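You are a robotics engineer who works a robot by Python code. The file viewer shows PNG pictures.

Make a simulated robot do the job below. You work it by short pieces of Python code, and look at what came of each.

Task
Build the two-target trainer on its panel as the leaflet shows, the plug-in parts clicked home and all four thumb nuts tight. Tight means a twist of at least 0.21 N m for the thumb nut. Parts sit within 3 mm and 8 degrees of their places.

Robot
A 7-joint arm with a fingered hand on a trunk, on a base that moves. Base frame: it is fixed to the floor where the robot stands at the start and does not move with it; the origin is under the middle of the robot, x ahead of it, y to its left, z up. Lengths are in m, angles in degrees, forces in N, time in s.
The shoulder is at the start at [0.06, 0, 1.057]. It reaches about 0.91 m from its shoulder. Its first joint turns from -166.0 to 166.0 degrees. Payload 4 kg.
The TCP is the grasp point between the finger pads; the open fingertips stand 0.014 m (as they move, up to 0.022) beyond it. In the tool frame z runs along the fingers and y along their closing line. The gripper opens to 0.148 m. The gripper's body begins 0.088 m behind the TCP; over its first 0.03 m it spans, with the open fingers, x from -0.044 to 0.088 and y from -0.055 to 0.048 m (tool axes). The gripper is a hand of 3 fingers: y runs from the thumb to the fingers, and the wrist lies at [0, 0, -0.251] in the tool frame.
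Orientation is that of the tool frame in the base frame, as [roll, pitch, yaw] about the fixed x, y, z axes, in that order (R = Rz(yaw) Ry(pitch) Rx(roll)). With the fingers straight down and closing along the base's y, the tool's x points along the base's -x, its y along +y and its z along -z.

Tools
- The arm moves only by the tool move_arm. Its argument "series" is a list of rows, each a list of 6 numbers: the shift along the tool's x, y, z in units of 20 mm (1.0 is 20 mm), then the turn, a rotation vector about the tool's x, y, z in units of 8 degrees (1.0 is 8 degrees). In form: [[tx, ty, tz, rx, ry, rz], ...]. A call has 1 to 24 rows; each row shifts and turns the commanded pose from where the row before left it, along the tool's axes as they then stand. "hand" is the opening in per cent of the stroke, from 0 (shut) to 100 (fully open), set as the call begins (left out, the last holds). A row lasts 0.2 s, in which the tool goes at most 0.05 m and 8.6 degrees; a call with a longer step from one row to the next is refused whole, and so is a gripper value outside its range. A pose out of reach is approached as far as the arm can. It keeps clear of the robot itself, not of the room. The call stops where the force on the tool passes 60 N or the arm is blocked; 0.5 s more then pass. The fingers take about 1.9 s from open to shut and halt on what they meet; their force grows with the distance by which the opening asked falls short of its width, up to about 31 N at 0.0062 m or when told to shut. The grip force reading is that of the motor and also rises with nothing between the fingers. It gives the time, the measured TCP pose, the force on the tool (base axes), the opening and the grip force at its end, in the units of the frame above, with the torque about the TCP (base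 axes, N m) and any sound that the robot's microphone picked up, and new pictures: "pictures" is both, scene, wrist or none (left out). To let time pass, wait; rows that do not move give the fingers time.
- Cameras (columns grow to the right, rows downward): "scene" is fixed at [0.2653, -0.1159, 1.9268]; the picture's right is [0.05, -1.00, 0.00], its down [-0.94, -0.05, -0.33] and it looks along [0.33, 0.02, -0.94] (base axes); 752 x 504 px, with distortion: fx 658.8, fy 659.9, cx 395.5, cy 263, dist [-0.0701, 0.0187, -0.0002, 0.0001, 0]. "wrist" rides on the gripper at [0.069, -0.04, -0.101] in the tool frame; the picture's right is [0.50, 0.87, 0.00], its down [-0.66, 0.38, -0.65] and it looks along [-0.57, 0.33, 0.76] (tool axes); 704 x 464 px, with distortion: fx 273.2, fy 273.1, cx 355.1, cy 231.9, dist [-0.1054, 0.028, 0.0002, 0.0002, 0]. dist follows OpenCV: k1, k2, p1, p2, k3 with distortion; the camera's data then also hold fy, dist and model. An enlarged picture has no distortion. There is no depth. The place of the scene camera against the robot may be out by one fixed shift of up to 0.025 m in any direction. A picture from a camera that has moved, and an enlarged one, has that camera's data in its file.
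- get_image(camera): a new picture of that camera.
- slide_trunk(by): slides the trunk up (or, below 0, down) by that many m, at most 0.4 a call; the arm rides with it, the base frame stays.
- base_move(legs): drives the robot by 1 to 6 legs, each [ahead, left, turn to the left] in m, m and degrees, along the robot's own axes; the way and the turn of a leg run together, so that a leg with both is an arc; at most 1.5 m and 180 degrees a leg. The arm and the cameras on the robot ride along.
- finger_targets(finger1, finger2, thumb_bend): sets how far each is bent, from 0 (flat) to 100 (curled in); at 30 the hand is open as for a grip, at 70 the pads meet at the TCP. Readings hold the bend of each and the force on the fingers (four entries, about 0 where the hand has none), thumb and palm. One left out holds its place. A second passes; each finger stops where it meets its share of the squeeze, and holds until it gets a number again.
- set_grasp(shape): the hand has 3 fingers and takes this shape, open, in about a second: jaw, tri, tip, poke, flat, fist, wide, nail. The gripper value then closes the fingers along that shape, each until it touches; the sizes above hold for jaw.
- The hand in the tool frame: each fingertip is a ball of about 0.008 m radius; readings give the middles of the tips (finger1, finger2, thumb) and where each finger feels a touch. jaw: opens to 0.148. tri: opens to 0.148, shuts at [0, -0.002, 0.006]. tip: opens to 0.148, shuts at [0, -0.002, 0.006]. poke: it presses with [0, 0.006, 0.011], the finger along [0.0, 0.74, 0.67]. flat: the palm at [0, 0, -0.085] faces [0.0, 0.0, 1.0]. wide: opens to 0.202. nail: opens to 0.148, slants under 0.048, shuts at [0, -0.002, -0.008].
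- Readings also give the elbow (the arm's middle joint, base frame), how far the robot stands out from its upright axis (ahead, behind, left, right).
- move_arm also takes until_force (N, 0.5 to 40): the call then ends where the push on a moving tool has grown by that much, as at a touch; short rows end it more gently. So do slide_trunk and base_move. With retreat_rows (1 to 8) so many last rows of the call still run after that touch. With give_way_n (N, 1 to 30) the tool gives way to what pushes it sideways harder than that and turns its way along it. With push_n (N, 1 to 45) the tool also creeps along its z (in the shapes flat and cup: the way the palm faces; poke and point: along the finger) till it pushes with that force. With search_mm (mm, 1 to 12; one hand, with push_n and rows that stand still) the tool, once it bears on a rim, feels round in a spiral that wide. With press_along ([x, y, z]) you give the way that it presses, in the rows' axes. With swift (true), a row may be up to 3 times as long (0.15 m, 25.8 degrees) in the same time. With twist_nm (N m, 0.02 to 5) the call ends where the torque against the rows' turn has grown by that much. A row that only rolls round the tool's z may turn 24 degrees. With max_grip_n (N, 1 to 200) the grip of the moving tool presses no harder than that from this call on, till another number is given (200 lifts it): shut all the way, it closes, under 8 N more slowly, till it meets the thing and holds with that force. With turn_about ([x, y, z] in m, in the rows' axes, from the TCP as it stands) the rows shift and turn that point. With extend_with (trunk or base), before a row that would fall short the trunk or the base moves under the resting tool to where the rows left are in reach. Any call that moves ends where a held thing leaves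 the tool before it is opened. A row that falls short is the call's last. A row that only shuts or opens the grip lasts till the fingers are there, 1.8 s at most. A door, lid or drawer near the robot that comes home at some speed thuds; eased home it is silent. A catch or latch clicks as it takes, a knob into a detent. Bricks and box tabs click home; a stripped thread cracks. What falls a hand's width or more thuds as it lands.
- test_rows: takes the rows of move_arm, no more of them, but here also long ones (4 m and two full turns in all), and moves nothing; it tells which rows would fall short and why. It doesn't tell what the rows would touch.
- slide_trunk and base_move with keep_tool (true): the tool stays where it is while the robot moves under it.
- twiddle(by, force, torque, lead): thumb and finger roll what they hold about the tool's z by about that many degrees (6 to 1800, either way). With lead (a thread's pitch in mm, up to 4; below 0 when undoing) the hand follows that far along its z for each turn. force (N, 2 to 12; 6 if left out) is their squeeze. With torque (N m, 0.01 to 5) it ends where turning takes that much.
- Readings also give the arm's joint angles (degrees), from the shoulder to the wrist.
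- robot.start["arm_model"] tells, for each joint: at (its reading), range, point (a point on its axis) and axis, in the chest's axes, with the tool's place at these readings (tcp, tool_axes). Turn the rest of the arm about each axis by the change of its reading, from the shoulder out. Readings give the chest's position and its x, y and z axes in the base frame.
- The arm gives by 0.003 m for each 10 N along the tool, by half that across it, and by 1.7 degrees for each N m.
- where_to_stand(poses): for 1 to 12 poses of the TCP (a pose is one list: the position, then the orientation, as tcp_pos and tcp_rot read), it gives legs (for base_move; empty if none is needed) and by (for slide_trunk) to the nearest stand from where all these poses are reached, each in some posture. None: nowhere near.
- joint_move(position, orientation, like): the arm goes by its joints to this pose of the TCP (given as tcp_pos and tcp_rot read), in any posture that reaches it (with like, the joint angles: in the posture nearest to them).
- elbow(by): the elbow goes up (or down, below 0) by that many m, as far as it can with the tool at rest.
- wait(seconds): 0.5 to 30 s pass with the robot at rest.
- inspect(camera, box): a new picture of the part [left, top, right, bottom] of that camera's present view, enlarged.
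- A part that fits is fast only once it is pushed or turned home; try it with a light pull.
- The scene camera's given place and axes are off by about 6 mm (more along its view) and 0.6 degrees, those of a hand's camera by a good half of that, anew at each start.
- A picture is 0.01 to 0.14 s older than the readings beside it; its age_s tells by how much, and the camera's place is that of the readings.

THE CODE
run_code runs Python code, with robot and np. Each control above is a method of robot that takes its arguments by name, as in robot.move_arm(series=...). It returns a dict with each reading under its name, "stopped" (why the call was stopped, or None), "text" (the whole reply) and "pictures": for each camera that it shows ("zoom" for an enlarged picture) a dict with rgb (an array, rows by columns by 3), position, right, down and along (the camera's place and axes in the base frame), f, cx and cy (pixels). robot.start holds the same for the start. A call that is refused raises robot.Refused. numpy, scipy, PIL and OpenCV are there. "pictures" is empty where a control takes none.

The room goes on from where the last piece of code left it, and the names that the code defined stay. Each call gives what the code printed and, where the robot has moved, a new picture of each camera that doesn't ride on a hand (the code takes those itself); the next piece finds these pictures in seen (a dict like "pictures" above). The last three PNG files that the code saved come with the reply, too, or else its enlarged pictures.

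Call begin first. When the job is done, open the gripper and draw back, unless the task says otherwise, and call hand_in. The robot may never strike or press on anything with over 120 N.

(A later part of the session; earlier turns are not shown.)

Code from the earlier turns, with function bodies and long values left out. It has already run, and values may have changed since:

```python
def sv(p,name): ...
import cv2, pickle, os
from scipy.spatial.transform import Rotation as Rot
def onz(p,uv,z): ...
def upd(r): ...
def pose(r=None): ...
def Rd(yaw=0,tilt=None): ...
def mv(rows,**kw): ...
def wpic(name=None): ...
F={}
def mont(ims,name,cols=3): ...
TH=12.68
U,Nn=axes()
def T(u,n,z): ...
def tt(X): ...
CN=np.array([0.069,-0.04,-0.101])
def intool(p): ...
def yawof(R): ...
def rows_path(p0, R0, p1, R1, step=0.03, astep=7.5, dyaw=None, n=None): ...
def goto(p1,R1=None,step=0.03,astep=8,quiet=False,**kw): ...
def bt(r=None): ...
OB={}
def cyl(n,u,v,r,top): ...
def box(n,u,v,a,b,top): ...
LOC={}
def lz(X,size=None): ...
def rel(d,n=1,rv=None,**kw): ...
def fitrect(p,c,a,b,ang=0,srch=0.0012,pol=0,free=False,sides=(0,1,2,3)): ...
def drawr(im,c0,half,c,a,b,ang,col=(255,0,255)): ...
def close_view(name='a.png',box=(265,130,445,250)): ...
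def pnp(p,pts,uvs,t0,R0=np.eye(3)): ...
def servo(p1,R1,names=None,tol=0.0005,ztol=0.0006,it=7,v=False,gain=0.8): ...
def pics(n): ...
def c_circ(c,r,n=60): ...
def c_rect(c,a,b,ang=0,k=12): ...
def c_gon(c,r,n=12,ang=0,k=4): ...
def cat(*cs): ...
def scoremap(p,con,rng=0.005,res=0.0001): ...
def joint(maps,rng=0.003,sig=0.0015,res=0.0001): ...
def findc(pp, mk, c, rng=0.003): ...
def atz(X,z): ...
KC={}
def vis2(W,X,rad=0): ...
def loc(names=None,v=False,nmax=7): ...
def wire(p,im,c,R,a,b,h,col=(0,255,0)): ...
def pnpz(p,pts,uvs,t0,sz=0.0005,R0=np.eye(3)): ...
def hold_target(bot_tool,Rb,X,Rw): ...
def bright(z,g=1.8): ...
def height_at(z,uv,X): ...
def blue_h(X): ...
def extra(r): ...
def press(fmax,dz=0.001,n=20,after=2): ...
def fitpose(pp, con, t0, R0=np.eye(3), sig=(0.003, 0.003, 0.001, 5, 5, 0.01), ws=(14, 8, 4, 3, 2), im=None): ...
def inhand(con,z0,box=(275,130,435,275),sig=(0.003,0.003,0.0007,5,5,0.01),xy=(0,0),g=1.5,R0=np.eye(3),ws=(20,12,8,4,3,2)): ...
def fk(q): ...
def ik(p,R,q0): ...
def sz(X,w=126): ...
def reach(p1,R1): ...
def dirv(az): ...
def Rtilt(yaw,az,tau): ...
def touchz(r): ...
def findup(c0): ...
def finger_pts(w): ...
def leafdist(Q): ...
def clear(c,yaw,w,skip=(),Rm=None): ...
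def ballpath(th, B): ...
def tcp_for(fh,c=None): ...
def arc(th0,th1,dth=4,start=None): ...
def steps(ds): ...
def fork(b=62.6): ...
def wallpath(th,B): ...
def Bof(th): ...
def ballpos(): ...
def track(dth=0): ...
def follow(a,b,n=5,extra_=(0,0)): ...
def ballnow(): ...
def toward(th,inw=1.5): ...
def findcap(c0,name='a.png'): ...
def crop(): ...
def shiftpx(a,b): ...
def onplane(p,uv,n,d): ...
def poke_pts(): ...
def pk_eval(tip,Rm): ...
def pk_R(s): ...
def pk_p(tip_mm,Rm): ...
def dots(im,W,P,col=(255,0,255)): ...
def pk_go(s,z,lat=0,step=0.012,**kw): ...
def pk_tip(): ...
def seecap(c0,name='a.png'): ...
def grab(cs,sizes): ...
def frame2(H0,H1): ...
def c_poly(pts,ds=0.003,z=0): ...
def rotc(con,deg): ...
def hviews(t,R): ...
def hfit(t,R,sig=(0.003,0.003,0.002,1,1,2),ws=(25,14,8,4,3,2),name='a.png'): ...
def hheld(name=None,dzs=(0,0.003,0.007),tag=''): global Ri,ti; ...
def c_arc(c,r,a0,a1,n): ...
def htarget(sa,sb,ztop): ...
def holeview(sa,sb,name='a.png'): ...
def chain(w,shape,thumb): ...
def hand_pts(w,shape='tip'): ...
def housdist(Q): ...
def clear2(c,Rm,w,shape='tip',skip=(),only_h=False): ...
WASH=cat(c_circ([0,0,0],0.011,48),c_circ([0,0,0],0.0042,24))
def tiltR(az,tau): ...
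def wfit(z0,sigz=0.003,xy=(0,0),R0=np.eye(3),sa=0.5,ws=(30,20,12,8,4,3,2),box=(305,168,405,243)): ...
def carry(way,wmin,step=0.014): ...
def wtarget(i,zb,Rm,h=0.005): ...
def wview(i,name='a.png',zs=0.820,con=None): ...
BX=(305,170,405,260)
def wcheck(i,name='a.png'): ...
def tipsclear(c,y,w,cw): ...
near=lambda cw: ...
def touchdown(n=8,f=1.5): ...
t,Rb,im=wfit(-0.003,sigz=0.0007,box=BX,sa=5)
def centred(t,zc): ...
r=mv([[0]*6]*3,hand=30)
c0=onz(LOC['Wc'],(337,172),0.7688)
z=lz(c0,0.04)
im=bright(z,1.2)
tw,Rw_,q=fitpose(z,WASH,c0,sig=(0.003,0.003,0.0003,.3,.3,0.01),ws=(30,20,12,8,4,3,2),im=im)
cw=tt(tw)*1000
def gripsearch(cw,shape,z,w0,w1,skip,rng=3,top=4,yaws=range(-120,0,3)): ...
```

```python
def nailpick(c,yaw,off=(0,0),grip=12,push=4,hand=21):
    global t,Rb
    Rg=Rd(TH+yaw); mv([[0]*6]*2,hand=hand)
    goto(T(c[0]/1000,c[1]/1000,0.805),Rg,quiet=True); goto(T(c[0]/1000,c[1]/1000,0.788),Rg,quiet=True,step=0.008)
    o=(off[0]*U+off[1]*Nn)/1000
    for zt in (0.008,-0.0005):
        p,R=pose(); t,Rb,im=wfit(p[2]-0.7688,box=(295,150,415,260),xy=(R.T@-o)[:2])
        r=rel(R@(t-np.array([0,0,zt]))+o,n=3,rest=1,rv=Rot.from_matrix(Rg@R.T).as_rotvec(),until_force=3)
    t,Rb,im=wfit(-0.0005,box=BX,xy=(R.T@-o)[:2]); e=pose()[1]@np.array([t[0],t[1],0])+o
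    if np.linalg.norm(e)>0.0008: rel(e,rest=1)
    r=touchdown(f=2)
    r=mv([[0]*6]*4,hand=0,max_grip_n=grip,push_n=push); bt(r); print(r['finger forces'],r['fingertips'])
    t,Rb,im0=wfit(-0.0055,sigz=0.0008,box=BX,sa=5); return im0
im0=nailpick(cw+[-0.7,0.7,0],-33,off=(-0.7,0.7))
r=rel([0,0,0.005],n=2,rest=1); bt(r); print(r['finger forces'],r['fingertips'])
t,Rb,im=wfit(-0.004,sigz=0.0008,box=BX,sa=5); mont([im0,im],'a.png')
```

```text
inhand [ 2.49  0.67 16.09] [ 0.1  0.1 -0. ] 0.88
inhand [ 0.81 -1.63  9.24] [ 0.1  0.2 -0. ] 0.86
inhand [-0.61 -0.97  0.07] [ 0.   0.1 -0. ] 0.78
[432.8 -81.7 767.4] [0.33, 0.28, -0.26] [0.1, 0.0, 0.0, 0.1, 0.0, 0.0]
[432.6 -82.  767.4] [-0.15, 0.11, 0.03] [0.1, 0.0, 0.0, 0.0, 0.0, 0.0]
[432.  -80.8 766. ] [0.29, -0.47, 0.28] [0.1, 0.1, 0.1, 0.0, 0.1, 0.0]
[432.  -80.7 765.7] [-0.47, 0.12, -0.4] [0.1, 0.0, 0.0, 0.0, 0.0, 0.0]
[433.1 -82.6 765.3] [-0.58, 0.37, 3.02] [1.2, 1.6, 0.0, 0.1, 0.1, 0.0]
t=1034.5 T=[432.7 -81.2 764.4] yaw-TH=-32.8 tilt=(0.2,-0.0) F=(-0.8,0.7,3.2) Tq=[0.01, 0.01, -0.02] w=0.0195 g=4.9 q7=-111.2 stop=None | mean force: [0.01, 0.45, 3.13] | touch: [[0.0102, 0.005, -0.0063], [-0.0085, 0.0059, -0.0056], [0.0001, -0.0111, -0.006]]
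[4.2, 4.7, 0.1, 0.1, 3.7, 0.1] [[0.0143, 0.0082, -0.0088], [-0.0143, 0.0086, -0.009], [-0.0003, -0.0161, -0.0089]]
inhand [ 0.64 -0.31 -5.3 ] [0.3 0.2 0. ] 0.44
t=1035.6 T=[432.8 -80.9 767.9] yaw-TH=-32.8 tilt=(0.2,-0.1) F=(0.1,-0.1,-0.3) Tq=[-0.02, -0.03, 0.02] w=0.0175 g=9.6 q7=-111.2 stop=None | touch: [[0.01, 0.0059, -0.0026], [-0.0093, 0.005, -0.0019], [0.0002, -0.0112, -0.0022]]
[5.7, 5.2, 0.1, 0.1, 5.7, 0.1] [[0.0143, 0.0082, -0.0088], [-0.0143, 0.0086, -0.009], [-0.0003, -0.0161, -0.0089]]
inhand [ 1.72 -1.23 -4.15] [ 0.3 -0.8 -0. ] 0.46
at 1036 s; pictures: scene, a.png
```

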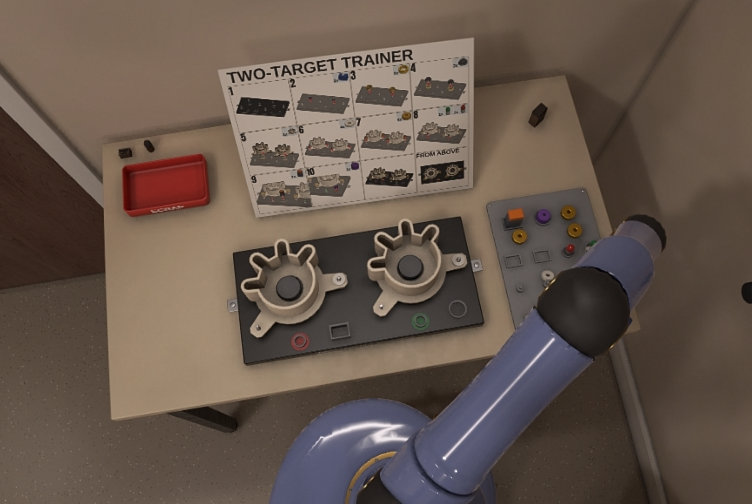

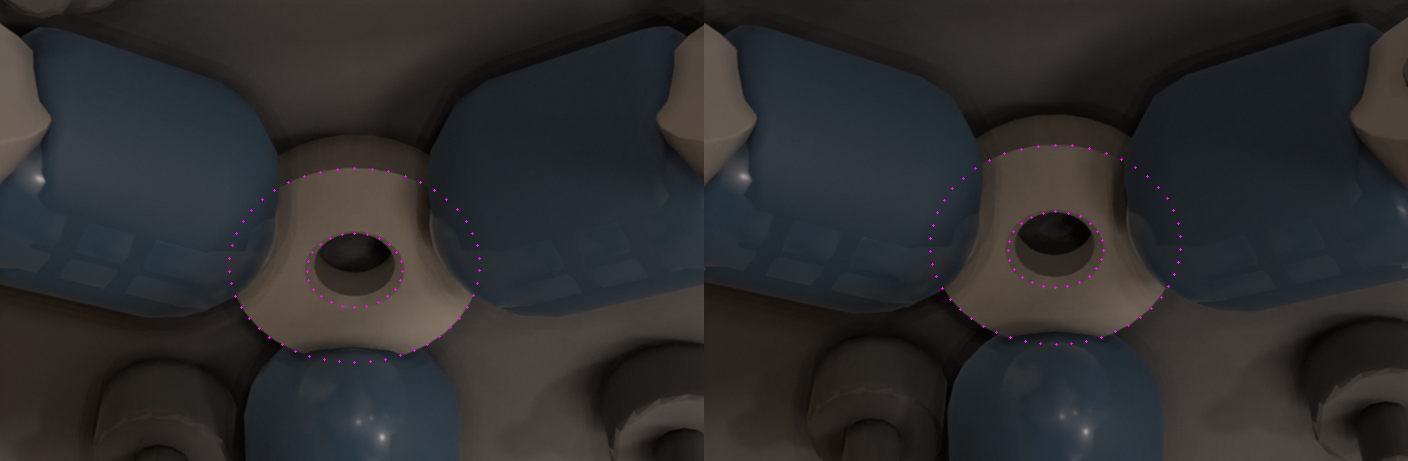

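```python
r=rel([0,0,-0.002],rest=1); r=mv([[0]*6]*3,hand=18); bt(r)
r=touchdown(f=2.5)
r=mv([[0]*6]*4,hand=0,max_grip_n=14); bt(r); print(r['finger forces'],r['fingertips'])
r=mv([[0]*6]*5); bt(r); print(r['finger forces'],r['fingertips'])
t,Rb,im0=wfit(-0.005,sigz=0.0008,box=BX,sa=5); print(centred(t,-0.005))
r=rel([0,0,0.006],n=1,rest=1); bt(r); print(r['finger forces'],r['fingertips'])
t,Rb,im=wfit(-0.004,sigz=0.0008,box=BX,sa=5); mont([im0,im],'a.png')
```

```text
t=1037.7 T=[432.8 -81.2 766.8] yaw-TH=-32.8 tilt=(0.2,-0.1) F=(-0.2,0.1,0.1) Tq=[0.01, 0.0, -0.01] w=0.0258 g=0.0 q7=-111.2 stop=None | mean force: [-0.17, 0.01, 1.05]
[433.1 -81.1 765.3] [0.21, -0.08, 0.49] [0.2, 0.4, 0.0, 0.1, 0.2, 0.0]
[433.3 -81.2 765.5] [-0.49, -0.02, 2.98] [1.3, 1.0, 0.0, 0.1, 1.3, 0.0]
t=1040.5 T=[432.9 -80.9 764.9] yaw-TH=-32.8 tilt=(0.2,-0.1) F=(-0.2,0.7,2.3) Tq=[0.01, 0.02, -0.02] w=0.0196 g=4.9 q7=-111.3 stop=None | mean force: [-0.1, 0.03, 2.99] | touch: [[0.0101, 0.0048, -0.0061], [-0.0095, 0.005, -0.0058], [-0.0004, -0.0109, -0.0062]]
[3.2, 3.6, 0.0, 0.0, 2.8, 0.0] [[0.0142, 0.0081, -0.0091], [-0.0142, 0.0079, -0.0088], [0.0001, -0.0168, -0.0096]]
t=1041.6 T=[433.1 -81.1 765. ] yaw-TH=-32.8 tilt=(0.2,-0.1) F=(0.0,0.1,3.3) Tq=[0.0, 0.02, 0.04] w=0.0196 g=5.3 q7=-111.3 stop=None | mean force: [0.22, 0.02, 2.35] | touch: [[0.0106, 0.0051, -0.0059], [-0.0087, 0.0061, -0.0058], [0.0005, -0.0108, -0.0061]]
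[3.3, 3.4, 0.0, 0.0, 2.7, 0.0] [[0.0142, 0.0081, -0.0091], [-0.0142, 0.0079, -0.0088], [0.0001, -0.0168, -0.0096]]
inhand [ 0.65 -0.45 -5.16] [ 1.2 -0.3  0. ] 0.51
[ 0.0005 -0.0004 -0.005 ]
t=1042.5 T=[431.8 -82.3 769.4] yaw-TH=-32.8 tilt=(0.2,-0.1) F=(-0.9,0.5,-0.1) Tq=[0.0, 0.02, -0.01] w=0.0178 g=8.7 q7=-111.2 stop=None | touch: [[0.0095, 0.0043, -0.0018], [-0.0097, 0.0049, -0.0013], [-0.0003, -0.0113, -0.0024]]
[4.3, 4.8, 0.1, 0.0, 5.1, 0.0] [[0.0142, 0.0081, -0.0091], [-0.0142, 0.0079, -0.0088], [0.0001, -0.0168, -0.0096]]
inhand [ 1.44 -1.35 -3.79] [-0.8  0.3  0. ] 0.43
at 1042 s; pictures: scene, a.png
```

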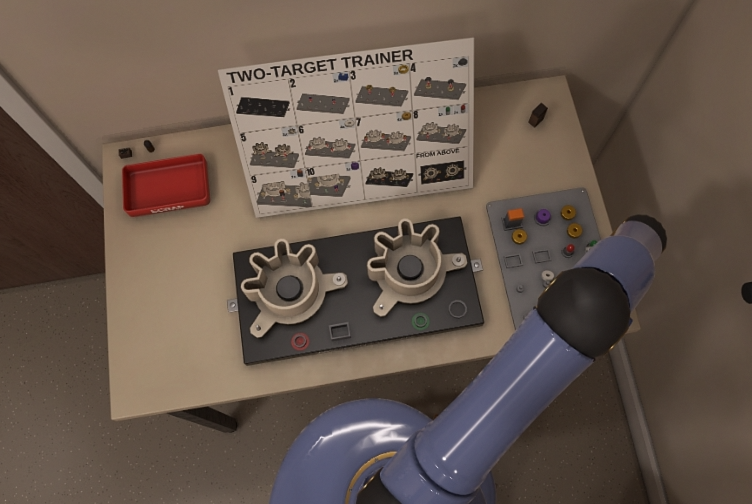

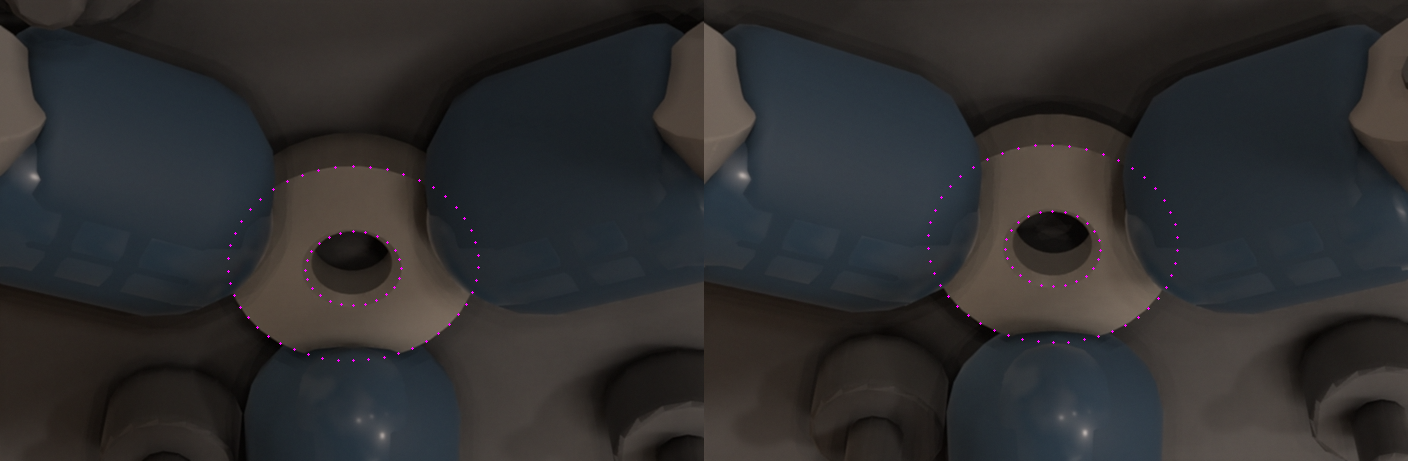

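```python
def centred(t,zc):
    v=t-CN; return CN+(zc-CN[2])/v[2]*v
def pegview(PG,name='a.png'):
    z=lz(atz(PG,0.777),0.05); im=bright(z,1.8).copy(); dots(im,z,c_circ(atz(PG,0.7719),0.007,30)[0],(0,255,0)); dots(im,z,c_circ(atz(PG,0.7638),0.007,30)[0],(0,255,255))
    dots(im,z,(WASH[0]@Rb.T+t)@LOC['R'].T+LOC['p']); sv(im,name)
PG=T(0.403,-0.11495,0.780); Rg=Rd(TH-33)
print(clear2(np.array([403,-115,775.5]),Rg,26,'nail',skip=('tray','table','peg12','ped12')))
r=rel([0,0,0.018],n=5); bt(r)
r=goto(T(0.418,-0.098,0.7875),Rg,step=0.005); r=goto(T(0.403,-0.115,0.7875),Rg,step=0.005)
t,Rb,im=wfit(-0.002,sigz=0.0003,box=BX,sa=4)
loc(v=True); pegview(PG); wpic('w.png')
```

```text
(4.9, 'peg02')
t=1043.9 T=[433.  -81.2 788.6] yaw-TH=-32.8 tilt=(0.2,-0.1) F=(0.4,0.2,0.1) Tq=[0.04, 0.0, -0.04] w=0.0165 g=14.4 q7=-111.2 stop=None | touch: [[0.0105, 0.0052, -0.0016], [-0.0089, 0.0059, -0.0019], [0.0, -0.0109, -0.0013]]
t=1045.2 T=[418.1 -98.6 788.7] yaw-TH=-33.3 tilt=(-0.4,0.1) F=(-0.2,-0.3,-0.6) Tq=[-0.01, -0.03, 0.04] w=0.0165 g=14.2 q7=-111.7 stop=None | touch: [[0.0082, 0.0055, -0.0016], [-0.0089, 0.0051, -0.0017], [-0.0006, -0.0115, -0.0011]]
t=1046.5 T=[ 401.6 -113.7  786.2] yaw-TH=-32.7 tilt=(0.1,0.0) F=(-1.0,0.5,0.8) Tq=[0.02, 0.01, 0.02] w=0.0166 g=14.3 q7=-111.9 stop=None | touch: [[0.0089, 0.0054, -0.0021], [-0.0091, 0.0052, -0.0023], [-0.0014, -0.0107, -0.0013]]
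inhand [ 0.5  -0.71 -1.97] [-1.1 -0.7 -0. ] 0.47
loc [ 402.58 -113.52  786.3 ] yaw -32.81 tilt 0.26 0.09 ['pd10:0.14', 'pd01:0.31', 'pd03:0.30'] d [-0.5 -1.1 -1.1]
at 1047 s; pictures: scene, a.png, w.png
```

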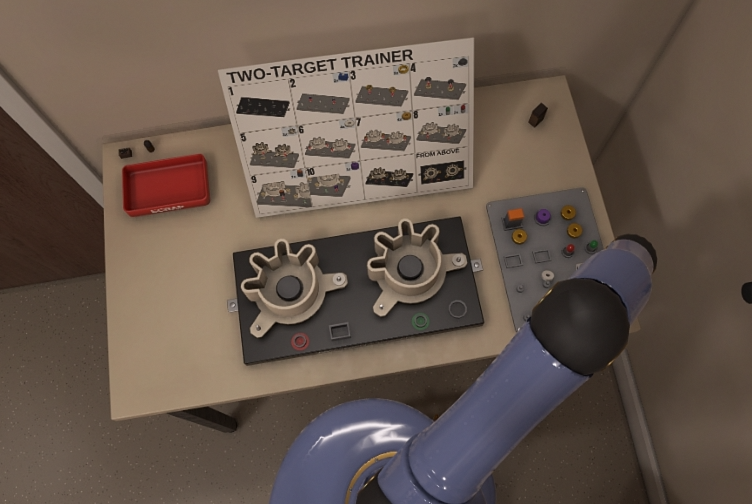

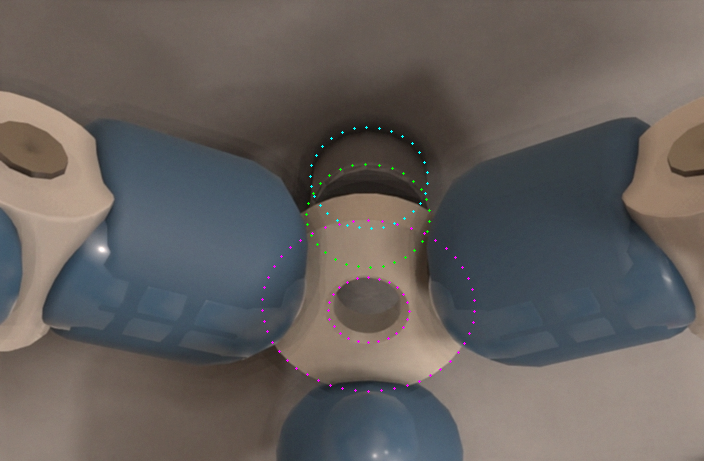

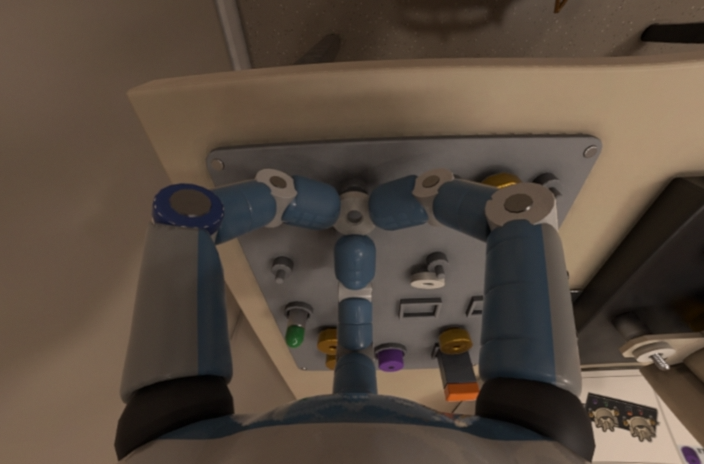

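```python
def onpeg(PG):
    X=LOC['p']+LOC['R']@(t+Rb@np.array([0,0,0.005])); e=atz(PG,0.7815)-X; print(np.round([e@U,e@Nn,e[2]],4))
    rel(e,n=2,rest=1); f0=np.array(mv([[0]*6]*2)['mean force'])
    for k in range(6):
        r=rel([0,0,-0.0016],rest=2); print(np.round(tt(r['tcp_pos'])*1000,1),np.round(np.array(r['mean force'])-f0,2),r['finger forces'],r['width'],extra(r))
        if r['mean force'][2]-f0[2]>1.2: break
    return r
r=onpeg(PG); close_view('a.png',BX)
```

```text
[ 0.0001 -0.0007 -0.0018]
[ 403.  -115.7  783.1] [0.35 0.   0.2 ] [10.0, 10.1, 0.0, 0.1, 12.4, 0.1] 0.0163 []
[ 401.7 -115.6  782.1] [0.51 0.72 0.32] [10.2, 10.2, 0.1, 0.1, 12.2, 0.0] 0.0163 []
[ 402.3 -115.2  781. ] [1.65 2.65 0.84] [10.8, 10.7, 0.0, 0.0, 11.6, 0.1] 0.0163 []
[ 402.6 -113.8  778.7] [1.18 3.2  0.98] [11.0, 10.4, 0.1, 0.0, 11.9, 0.0] 0.0163 []
[ 402.4 -115.3  776.8] [0.05 1.1  0.12] [10.6, 9.8, 0.0, 0.1, 12.6, 0.1] 0.0163 []
[ 402.6 -115.2  776.6] [-0.03  0.93  2.6 ] [11.0, 10.3, 0.0, 0.1, 13.9, 0.0] 0.016 []
at 1052 s; pictures: scene, a.png
```

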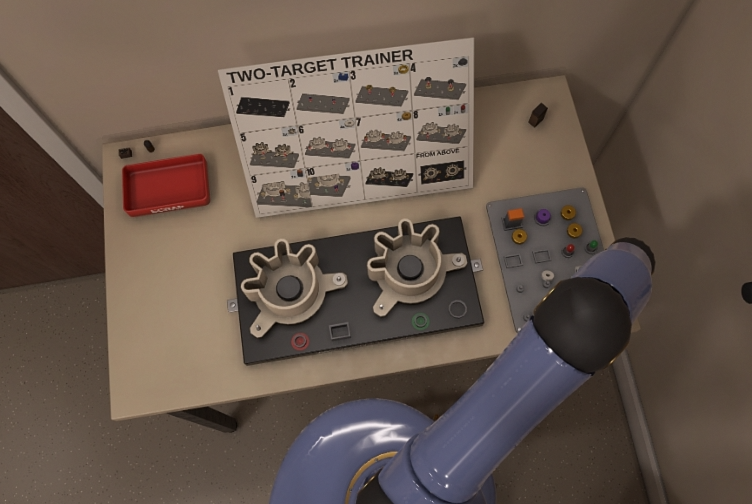

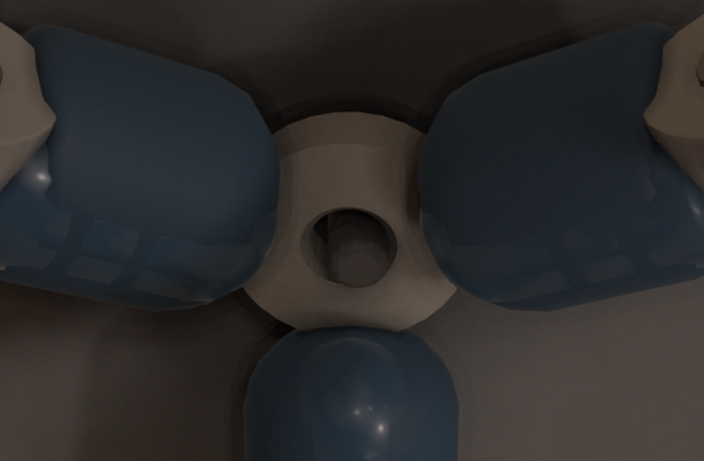

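```python
rel([0,0,0.0007]); r=mv([[0]*6]*3,hand=20); r=rel([0,0,0.06],n=4)
def pegpick(PG,yaw):
    global t,Rb
    Rg=Rd(TH+yaw); c=tt(PG)*1000
    r=upd(robot.set_grasp(shape='tip')); mv([[0]*6]*4,hand=21)
    goto(atz(PG,0.81),Rg,quiet=True); goto(atz(PG,0.793),Rg,quiet=True,step=0.006)
    for zt in (0.008,0.0040):
        p,R=pose(); t,Rb,im=wfit(p[2]-0.7769,box=(305,150,405,235))
        r=rel(R@(t-np.array([0,0,zt])),n=2,rest=2)
    t,Rb,im=wfit(0.004)
    e=t-np.array([0,0,0.0038])
    if np.abs(e).max()>0.0007: r=rel(pose()[1]@e,rest=2); t,Rb,im=wfit(0.004)
    bt(r)
    r=mv([[0]*6]*4,hand=0,max_grip_n=4); bt(r); r=mv([[0]*6]*2)
    t,Rb,im0=wfit(0.0035,sa=5)
    r=rel([0,0,0.012],n=4,rest=1); bt(r)
    t,Rb,im=wfit(0.0035,sa=5); mont([im0,im],'a.png')
print([(y,clear2(np.array([403,-115,780.6]),Rd(TH+y),31,skip=('tray','ped12','peg12','table'))) for y in range(-60,20,10)])
pegpick(PG,-30)
```

```text
[(-60, (3.5, 'peg11')), (-50, (5.2, 'peg11')), (-40, (8.5, 'peg02')), (-30, (6.8, 'peg02')), (-20, (8.4, 'peg02')), (-10, (9.8, 'ped13')), (0, (8.8, 'peg13')), (10, (9.8, 'ped13'))]
inhand [ 1.46 -0.25 15.37] [ 0.1  0.  -0. ] 0.76
inhand [0.2  0.25 7.6 ] [ 0.  -0.1 -0. ] 0.81
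inhand [-1.1  -0.32  4.45] [ 0. -0.  0.] 0.81
inhand [-0.69  0.6   4.16] [ 0.1 -0.   0. ] 0.76
t=1063.3 T=[ 402.8 -117.6  782. ] yaw-TH=-30.1 tilt=(-0.0,0.0) F=(-0.3,0.4,0.0) Tq=[-0.03, -0.01, 0.0] w=0.031 g=0.1 q7=-113.8 stop=None | mean force: [0.34, 0.47, -0.08]
t=1064.9 T=[ 402.8 -117.5  782. ] yaw-TH=-30.1 tilt=(0.1,-0.1) F=(-0.2,-0.6,-0.1) Tq=[0.02, -0.01, 0.0] w=0.0166 g=4.3 q7=-113.8 stop=None | mean force: [0.08, 0.28, 0.36] | touch: [[0.0091, 0.0068, 0.0059], [-0.0106, 0.0067, 0.0069], [-0.0003, -0.0102, 0.0062]]
inhand [-0.19  0.61  4.08] [0.2 0.2 0. ] 0.62
t=1066.6 T=[ 403.8 -114.3  793.5] yaw-TH=-30.1 tilt=(0.1,-0.1) F=(0.2,-0.2,-0.2) Tq=[-0.01, 0.0, 0.01] w=0.0166 g=3.8 q7=-113.7 stop=None | touch: [[0.0087, 0.0062, 0.0068], [-0.0103, 0.0066, 0.0055], [0.0, -0.0103, 0.0064]]
inhand [-0.02  0.91  4.18] [ 1.2 -0.5 -0. ] 0.68
at 1067 s; pictures: scene, a.png
```

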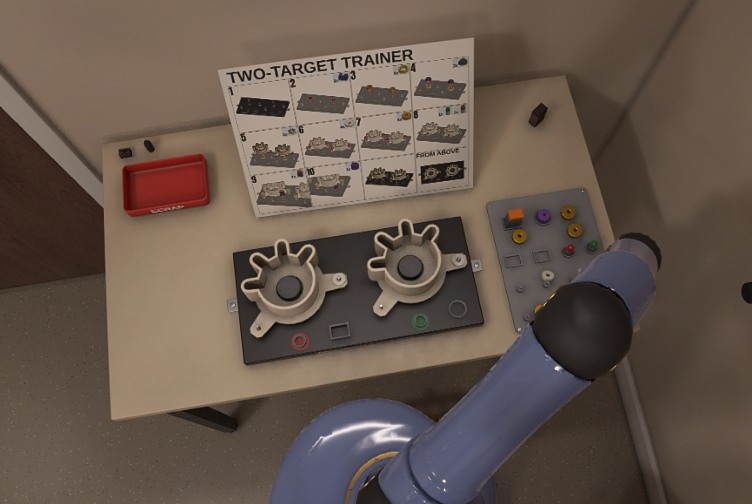

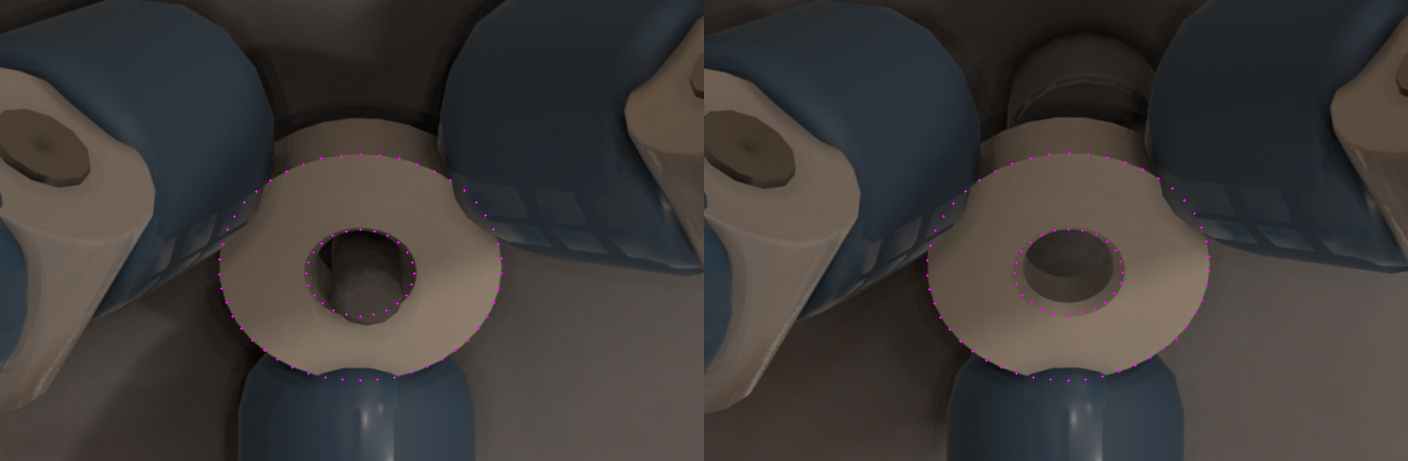

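```python
R1_=Rtilt(-4,50,6)
def wapproach(i,Rm):
    global t,Rb
    t,Rb,im=wfit(t[2],sigz=0.001,sa=5); loc(v=True)
    pt=wtarget(i,0.836,Rm); r=rel(pt-LOC['p'],n=6,rest=1,until_force=3); loc(v=True); wview(i,'b.png')
    t,Rb,im=wfit(t[2],sigz=0.001,sa=5)
    pt=wtarget(i,0.8225,Rm); print('clear',clear2(tt(pt)*1000,Rm,20,only_h=True))
    r=rel(pt-LOC['p'],n=4,rest=1,until_force=3); bt(r)
    servo(pt,Rm,it=3,v=True); t,Rb,im=wfit(t[2],sigz=0.001,sa=5); wview(i)
    X=LOC['p']+LOC['R']@(t+Rb@np.array([0,0,0.005])); print('err',np.round((tt(X)-tt(F[f's{i}top']))*1000,2))
carry([(390,-100,835,-25),(335,-85,860,-15),(270,-80,878,-8),(200,-85,880,-4),(130,-85,880,-4),(60,-85,880,-4),(-10,-80,880,-4),(-80,-80,880,-4),(-135,-72,880,-4),(-170,-63,876,R1_)],0.0145)
wapproach(1,R1_); wpic('w.png')
```

```text
t=1080.6 T=[-167.5  -64.1  876.9] yaw-TH=-3.6 tilt=(3.7,4.3) F=(0.4,-0.2,-0.8) Tq=[-0.02, 0.05, 0.03] w=0.0172 g=3.6 q7=-35.3 stop=None | touch: [[0.0089, 0.0065, 0.0055], [-0.0103, 0.0072, 0.0054], [0.0, -0.0102, 0.0059]]
inhand [-0.24  1.05  4.28] [ 1.8 -0.8 -0. ] 0.65
loc [-167.51  -63.6   876.89] yaw -3.67 tilt 3.44 4.22 ['st1:0.34', 'lug1:0.54', 'sockR:0.62', 'red:0.69', 'rect:0.39', 'st2:0.58', 'lug2:0.33'] d [-0.3  0.8  0.8]
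loc [-171.03  -63.67  844.31] yaw -3.48 tilt 3.49 4.17 ['st1:0.15', 'sockR:0.68', 'red:0.71', 'rect:0.38', 'st2:0.50', 'lug2:0.36'] d [-0.3  1.  -0.5]
inhand [0.07 0.55 3.47] [2.6 0.3 0. ] 0.69
clear 10.6
t=1083.6 T=[-170.2  -61.9  832. ] yaw-TH=-3.6 tilt=(3.4,4.3) F=(0.1,-0.6,0.2) Tq=[-0.02, 0.02, 0.0] w=0.0185 g=4.3 q7=-29.8 stop=None | touch: [[0.0099, 0.0048, 0.0052], [-0.0105, 0.0057, 0.0054], [-0.0001, -0.0108, 0.0061]]
loc [-170.37  -61.56  831.18] yaw -3.49 tilt 3.41 4.24 ['sockR:0.68', 'red:0.72', 'rect:0.36', 'st2:0.55', 'lug2:0.31'] d [ 0.4  0.3 -0.2]
loc [-169.65  -62.62  831.39] yaw -4.03 tilt 4.12 4.67 ['sockR:0.67', 'red:0.73', 'rect:0.37', 'st2:0.58', 'lug2:0.37'] d [0.6 1.  0.3]
loc [-170.    -62.8   831.46] yaw -4.03 tilt 4.12 4.66 ['sockR:0.67', 'red:0.73', 'rect:0.37', 'st2:0.58', 'lug2:0.39'] d [0.4 1.  0.3]
servo 2 [-0.11 -0.11 -0.51] ang 0.34 ['sockR:0.67', 'red:0.73', 'rect:0.37', 'st2:0.58', 'lug2:0.39']
inhand [ 0.24 -0.09  3.66] [ 1.6  0.2 -0. ] 0.61
err [ 0.7  -0.05  3.11]
at 1085 s; pictures: scene, b.png, a.png, w.png
```

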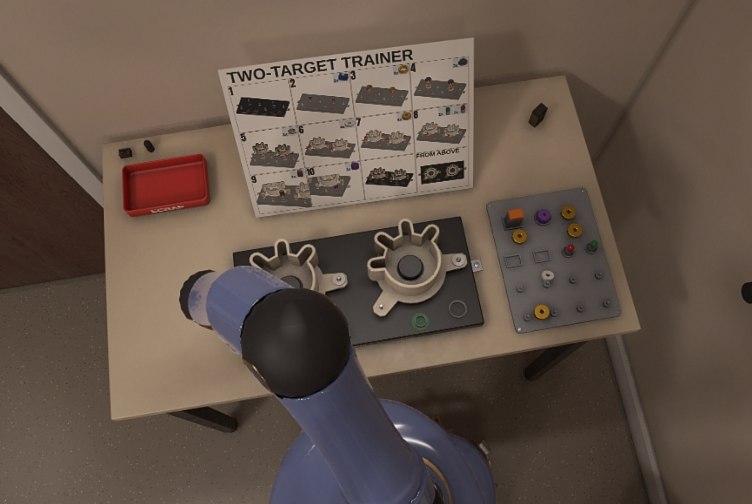

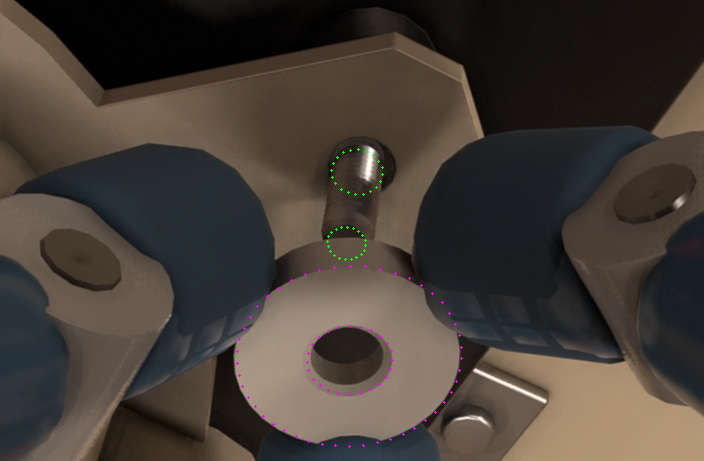

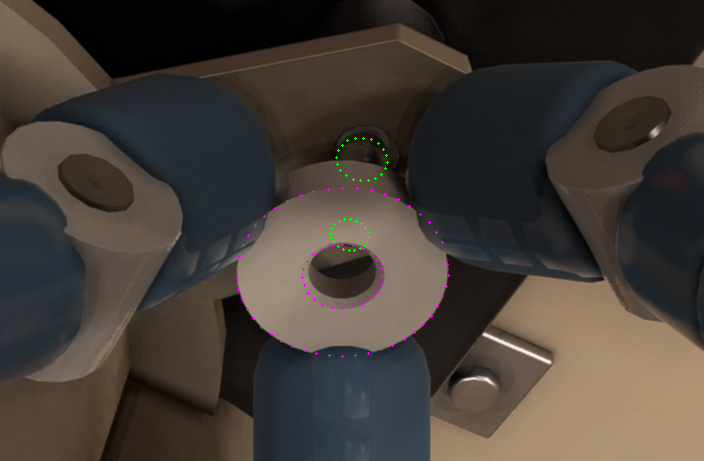

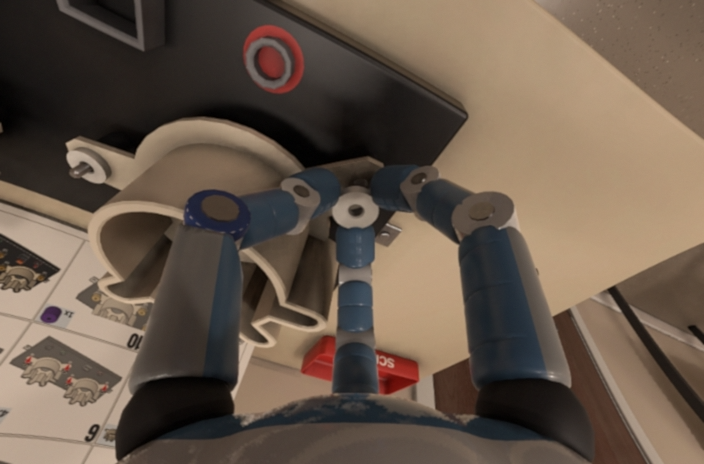

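```python
def wlower(i,corr=True,n=5):
    X=LOC['p']+LOC['R']@(t+Rb@np.array([0,0,0.005])); e=F[f's{i}top']-X
    if corr: rel([e[0]*0.8,e[1]*0.8,0],rest=1)
    f0=np.array(mv([[0]*6]*3)['mean force'])
    for k in range(n):
        r=rel([0,0,-0.0015],rest=2); print(np.round(tt(r['tcp_pos'])*1000,1),np.round(np.array(r['mean force'])-f0,2),r['finger forces'],extra(r))
        if r['mean force'][2]-f0[2]>1.2: break
    loc(v=True); wview(i)
wlower(1)
```

```text
[-170.2  -61.7  830.3] [-0.25 -0.35 -0.01] [3.8, 3.9, 0.0, 0.0, 3.5, 0.0] []
[-169.9  -62.8  828.9] [-0.02 -0.31 -0.11] [3.8, 3.9, 0.0, 0.0, 3.5, 0.0] []
[-168.5  -62.7  826.8] [-0.61  0.18  0.83] [4.3, 4.3, 0.1, 0.1, 3.5, 0.0] []
[-170.7  -62.1  824.5] [-0.74  0.09  0.11] [4.1, 4.3, 0.1, 0.0, 3.5, 0.0] []
[-169.6  -62.9  824.6] [-0.73 -0.47  1.05] [5.0, 3.9, 0.0, 0.1, 3.5, 0.0] []
loc [-169.92  -62.55  824.06] yaw -4.00 tilt 4.01 4.55 ['st1:0.47', 'sockR:0.70', 'red:0.71', 'rect:0.37', 'st2:0.54', 'lug2:0.38'] d [ 0.2  1.5 -0.6]
at 1090 s; pictures: scene, a.png
```

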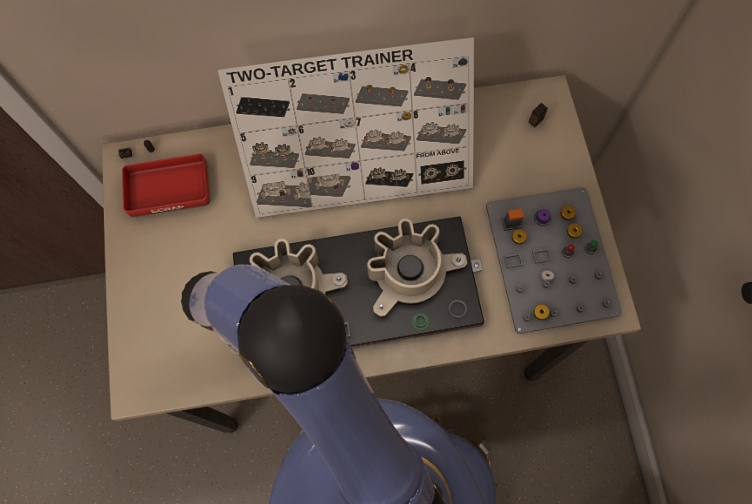

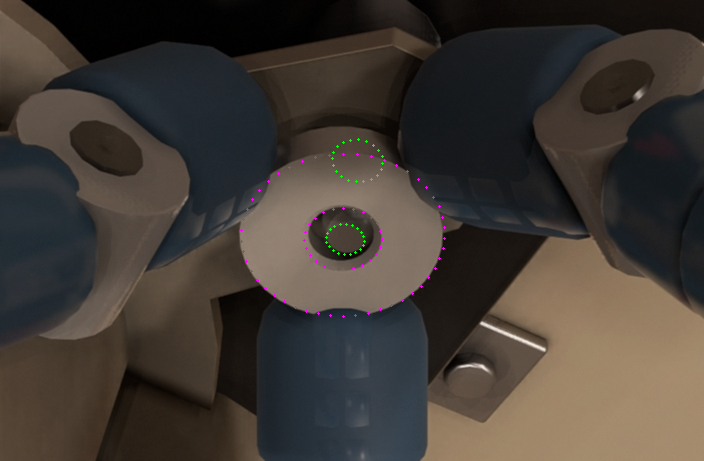

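```python
r=rel([0,0,0.001],rest=1); r=mv([[0]*6]*4,hand=17); bt(r)
r=rel([0,0,0.05],n=5,rest=1); wcheck(1)
for y in (-30,-15,0,15,30,-60,-90):
    print(y,[clear2(np.array([u,n,781.]),Rd(TH+y),0,skip=('w2','tray','table')) for u,n in [(386,-38),(370,-35.5),(355,-34.5),(345,-35)]])
goto(T(-0.1,-0.08,0.89),Rd(TH),quiet=True); mv([[0]*6]*2,hand=0,max_grip_n=3); goto(T(0.386,-0.038,0.885),Rd(TH),quiet=True)
```

```text
t=1092.1 T=[-171.   -61.8  825.4] yaw-TH=-3.9 tilt=(4.0,4.7) F=(0.0,0.5,-0.2) Tq=[0.01, -0.02, 0.0] w=0.0233 g=0.1 q7=-27.3 stop=None | mean force: [0.03, 0.03, 0.19]
loc [-170.89  -62.19  874.44] yaw -3.97 tilt 3.95 4.62 ['st1:0.42', 'lug1:0.44', 'sockR:0.65', 'red:0.71', 'rect:0.36', 'st2:0.55', 'lug2:0.24'] d [-0.3  0.2  0.5]
washer [-169.7934  -62.0462  811.025 ] [ 0.3381  0.4273 -0.    ] 0.9375
-30 [(4.3, 'ped02'), (2.5, 'nest2'), (1.9, 'nest2'), (2.2, 'nest2')]
-15 [(6.1, 'ped02'), (-0.7, 'peg01'), (2.2, 'nest2'), (2.5, 'nest2')]
0 [(5.9, 'nest2'), (-1.4, 'peg01'), (0.5, 'peg01'), (3.6, 'nest2')]
15 [(6.8, 'nest2'), (1.7, 'peg01'), (-3.3, 'peg01'), (2.8, 'ped01')]
30 [(4.6, 'ledR'), (5.8, 'ledR'), (-4.0, 'peg01'), (-1.4, 'peg01')]
-60 [(-5.4, 'ledR'), (3.8, 'nest2'), (2.9, 'nest2'), (1.7, 'peg01')]
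-90 [(2.6, 'ledR'), (3.2, 'ledR'), (0.6, 'peg01'), (2.3, 'peg01')]
at 1100 s; pictures: scene, a.png
```

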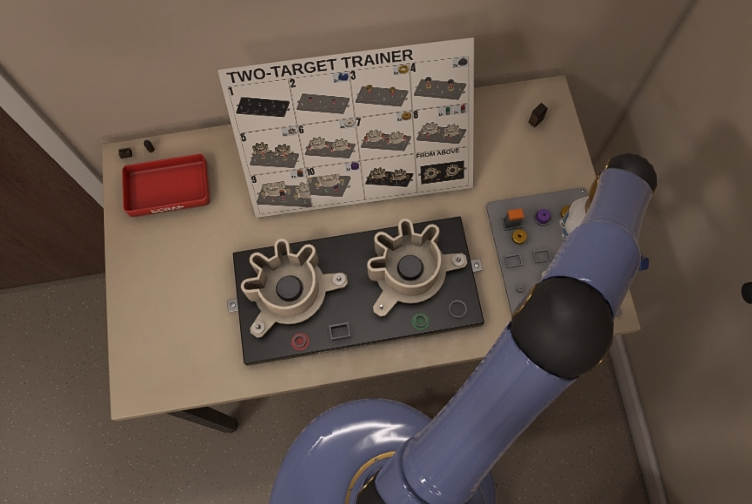

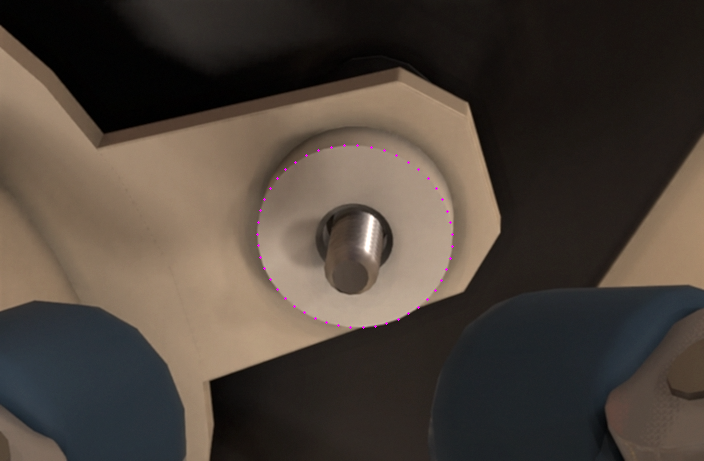

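```python
Rg=Rd(TH-30)
goto(T(0.387,-0.0375,0.82),Rg,quiet=True); goto(T(0.387,-0.0375,0.795),Rg,quiet=True,step=0.008)
loc(v=True); rel(T(0.387,-0.0375,0.7812)-LOC['p'],n=4,rest=1,until_force=2); loc(v=True); dk=LOC['p']-pose()[0]; print(dk)
ims=[wpic()['rgb'][120:330,220:520]]; KC.pop('w2')
for u,n in [(376,-36.3),(366,-35.3),(356,-34.6)]:
    r=goto(T(u/1000,n/1000,0.7812)-dk*0.7,Rg,step=0.004,until_force=3); ims.append(wpic()['rgb'][120:330,220:520])
    if r['stopped']: break
mont([cv2.resize(i,None,fx=2,fy=2,interpolation=cv2.INTER_CUBIC) for i in ims],'a.png',2)
```

```text
loc [388.57 -36.25 794.58] yaw -29.71 tilt 0.33 -0.05 ['pd12:0.29', 'pd11:0.20', 'pd02:0.30', 'pd13:0.27', 'pd01:0.23', 'pd10:0.23', 'pd03:0.28'] d [ 0.  -0.7 -0.8]
loc [388.47 -36.98 782.76] yaw -29.77 tilt 0.20 -0.03 ['pd12:0.27', 'pd11:0.23', 'pd02:0.28', 'pd13:0.27', 'pd01:0.22', 'pd10:0.23', 'pd03:0.24'] d [ 1.2 -1.3 -0. ]
[ 0.0018 -0.0005 -0.0019]
t=1105.1 p=[0.6425, -0.4142, 0.7827] rot=[179.7, 0.0, 163.0] F=[-1.1, -0.4, 1.7] T=[-0.02, 0.0, 0.03] w=0.0002 g=3.0 stop=stopped in row 4: the force on the tool changed by as much as was asked; the commanded pose now lies on the row's line, as far along as the tool got
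at 1105 s; pictures: scene, a.png
```

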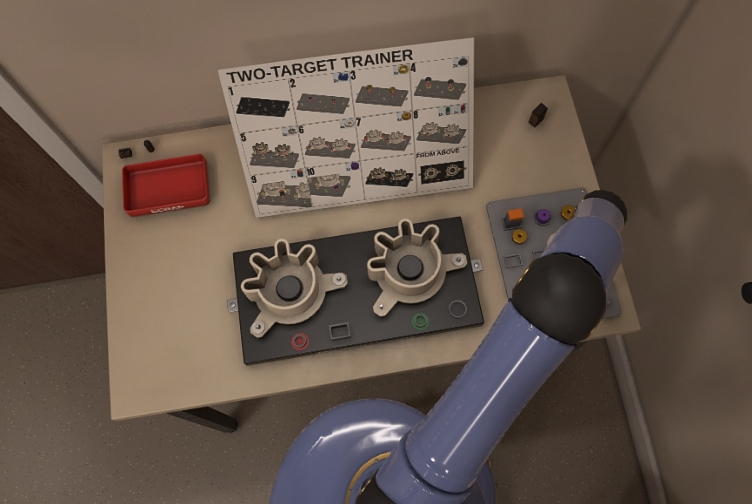

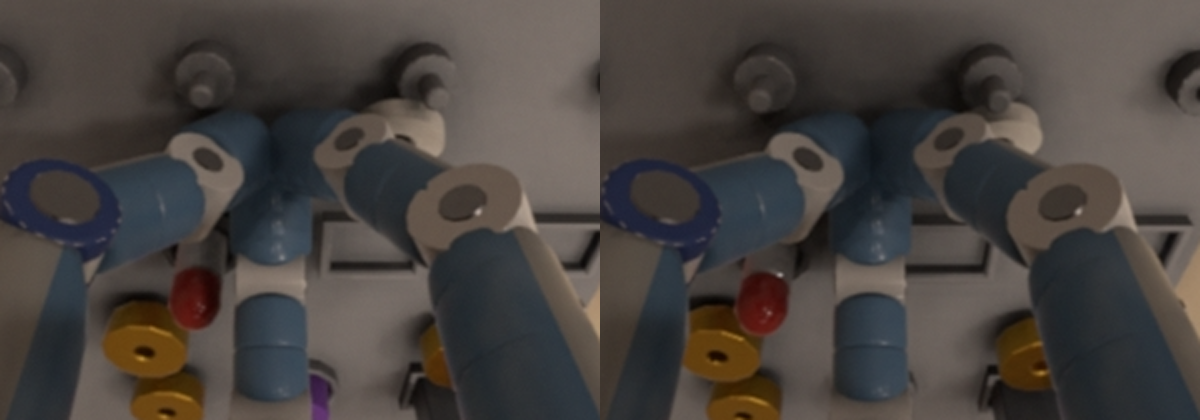

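```python
rel(U*0.003+[0,0,0.004]); rel([0,0,0.03],n=3); mv([[0]*6]*3,hand=25); rel(-U*0.02,n=2,rest=1)
loc(v=True); c0=T(0.350,-0.041,0.7688); z=lz(c0,0.05); im=bright(z,1.2)
tw,Rw_,q=fitpose(z,WASH,c0,sig=(0.004,0.004,0.001,5,5,0.01),ws=(60,45,30,20,12,8,4,3,2),im=im); sv(im,'a.png'); cw=tt(tw)*1000; print(cw,Rot.from_matrix(Rw_).as_rotvec(degrees=True),q); wpic('w.png')
```

```text
loc [362.68 -37.81 814.29] yaw -29.75 tilt -0.13 0.23 ['pd11:0.32', 'pd12:0.32', 'pd01:0.28', 'pd10:0.26', 'pd02:0.29', 'pd00:0.26', 'pd13:0.28'] d [ 1.4  0.2 -0.4]
[350.6414 -46.1732 772.3798] [-2.2562  8.4718 -0.    ] 0.3888888888888889
at 1109 s; pictures: scene, a.png, w.png
```

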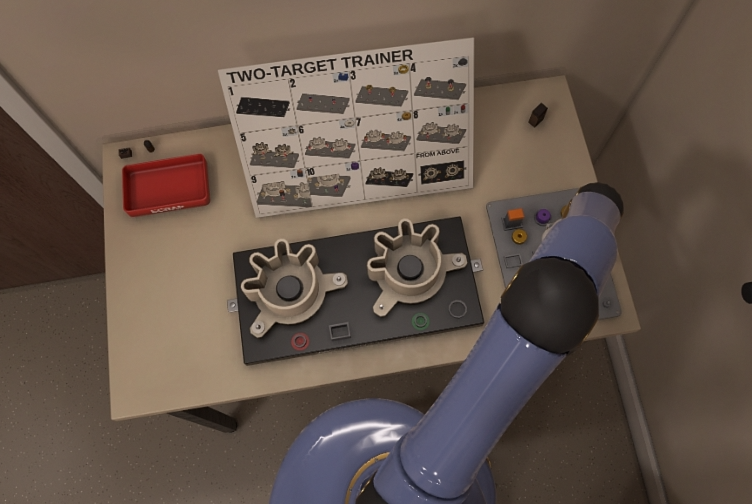

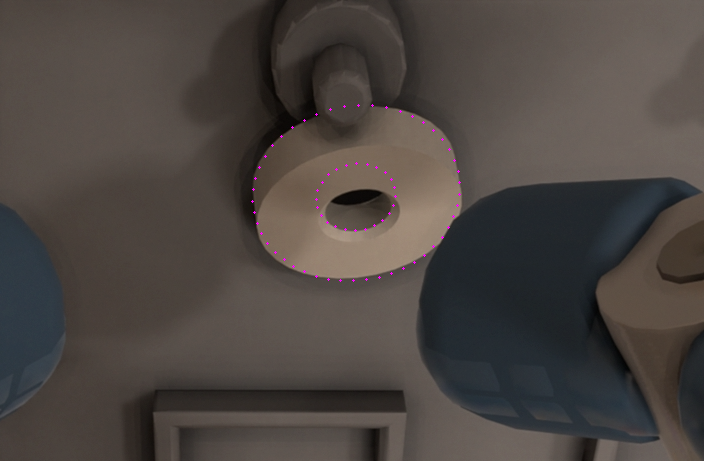

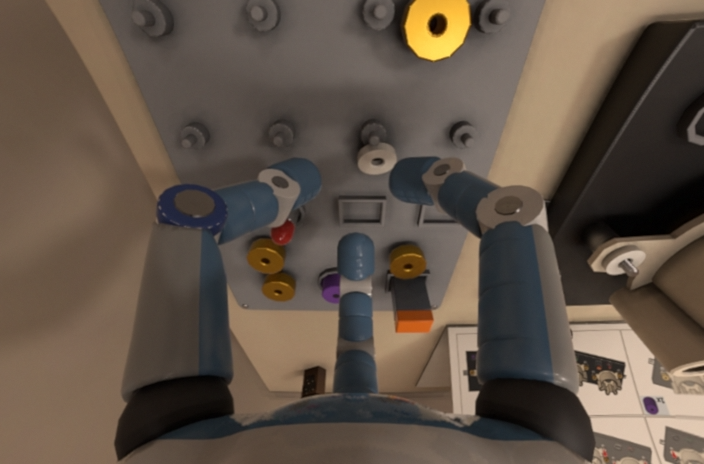

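```python
im=bright(z,1.2)
tw,Rw_,q=fitpose(z,WASH,onz(z,(359,215),0.7727),tiltR(98,23.5),sig=(0.002,0.002,0.0005,6,6,0.01),ws=(20,12,8,4,3,2),im=im); sv(im,'a.png'); n_=Rw_[:,2]
cw=tt(tw-n_*0.0025)*1000; print(cw,'tilt %.1f toward %.0f'%(np.degrees(np.arccos(n_[2])),np.degrees(np.arctan2(n_@Nn,n_@U))),q)
def sweepsearch(cw,ped,k):
    cw=cw[:2]; best=[]; sk=tuple(near(cw))+(k,'tray','table')
    for dx in range(-12,13,2):
        for dy in range(-12,13,2):
            c=cw+[dx,dy]
            if np.hypot(c[0]-ped[1],c[1]-ped[2])<19.5 or np.hypot(dx,dy)>10: continue
            for y in range(-120,0,4):
                for w in (28,32,36,40,44):
                    if tipsclear(c,y,w,cw)>1.5: break
                else: continue
                a=clear2(np.r_[c,765],Rd(TH+y),w,'nail',skip=sk)
                if a[0]<-1.5: continue
                b=clear2(np.r_[c,765],Rd(TH+y),17,'nail',skip=sk)
                best.append((min(a[0],b[0]),dx,dy,y,w,a,b))
    for b in sorted(best,reverse=True)[:8]: print('  ',b)
sweepsearch(cw,OB['ped01'],'w2')
```

```text
[350.452  -45.4178 770.7428] tilt 25.1 toward 102 0.8055555555555556
   (2.0, -6, 4, -4, 40, (2.5, 'nest2'), (2.0, 'nest2'))
   (1.9, -8, 4, -8, 44, (2.0, 'ped02'), (1.9, 'ped01'))
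   (1.4, -8, 6, -8, 44, (2.8, 'nest1'), (1.4, 'nest2'))
   (1.3, -6, 6, -120, 40, (1.3, 'nest1'), (2.2, 'nest2'))
   (1.3, -6, 4, -120, 40, (1.3, 'nest1'), (1.7, 'ped01'))
   (1.2, -6, 8, -120, 36, (1.7, 'nest1'), (1.2, 'nest2'))
   (1.2, -8, 6, -4, 44, (1.2, 'nest1'), (2.5, 'nest2'))
   (1.2, -8, 4, -4, 44, (1.2, 'nest1'), (3.0, 'ped01'))
at 1109 s; pictures: a.png
```

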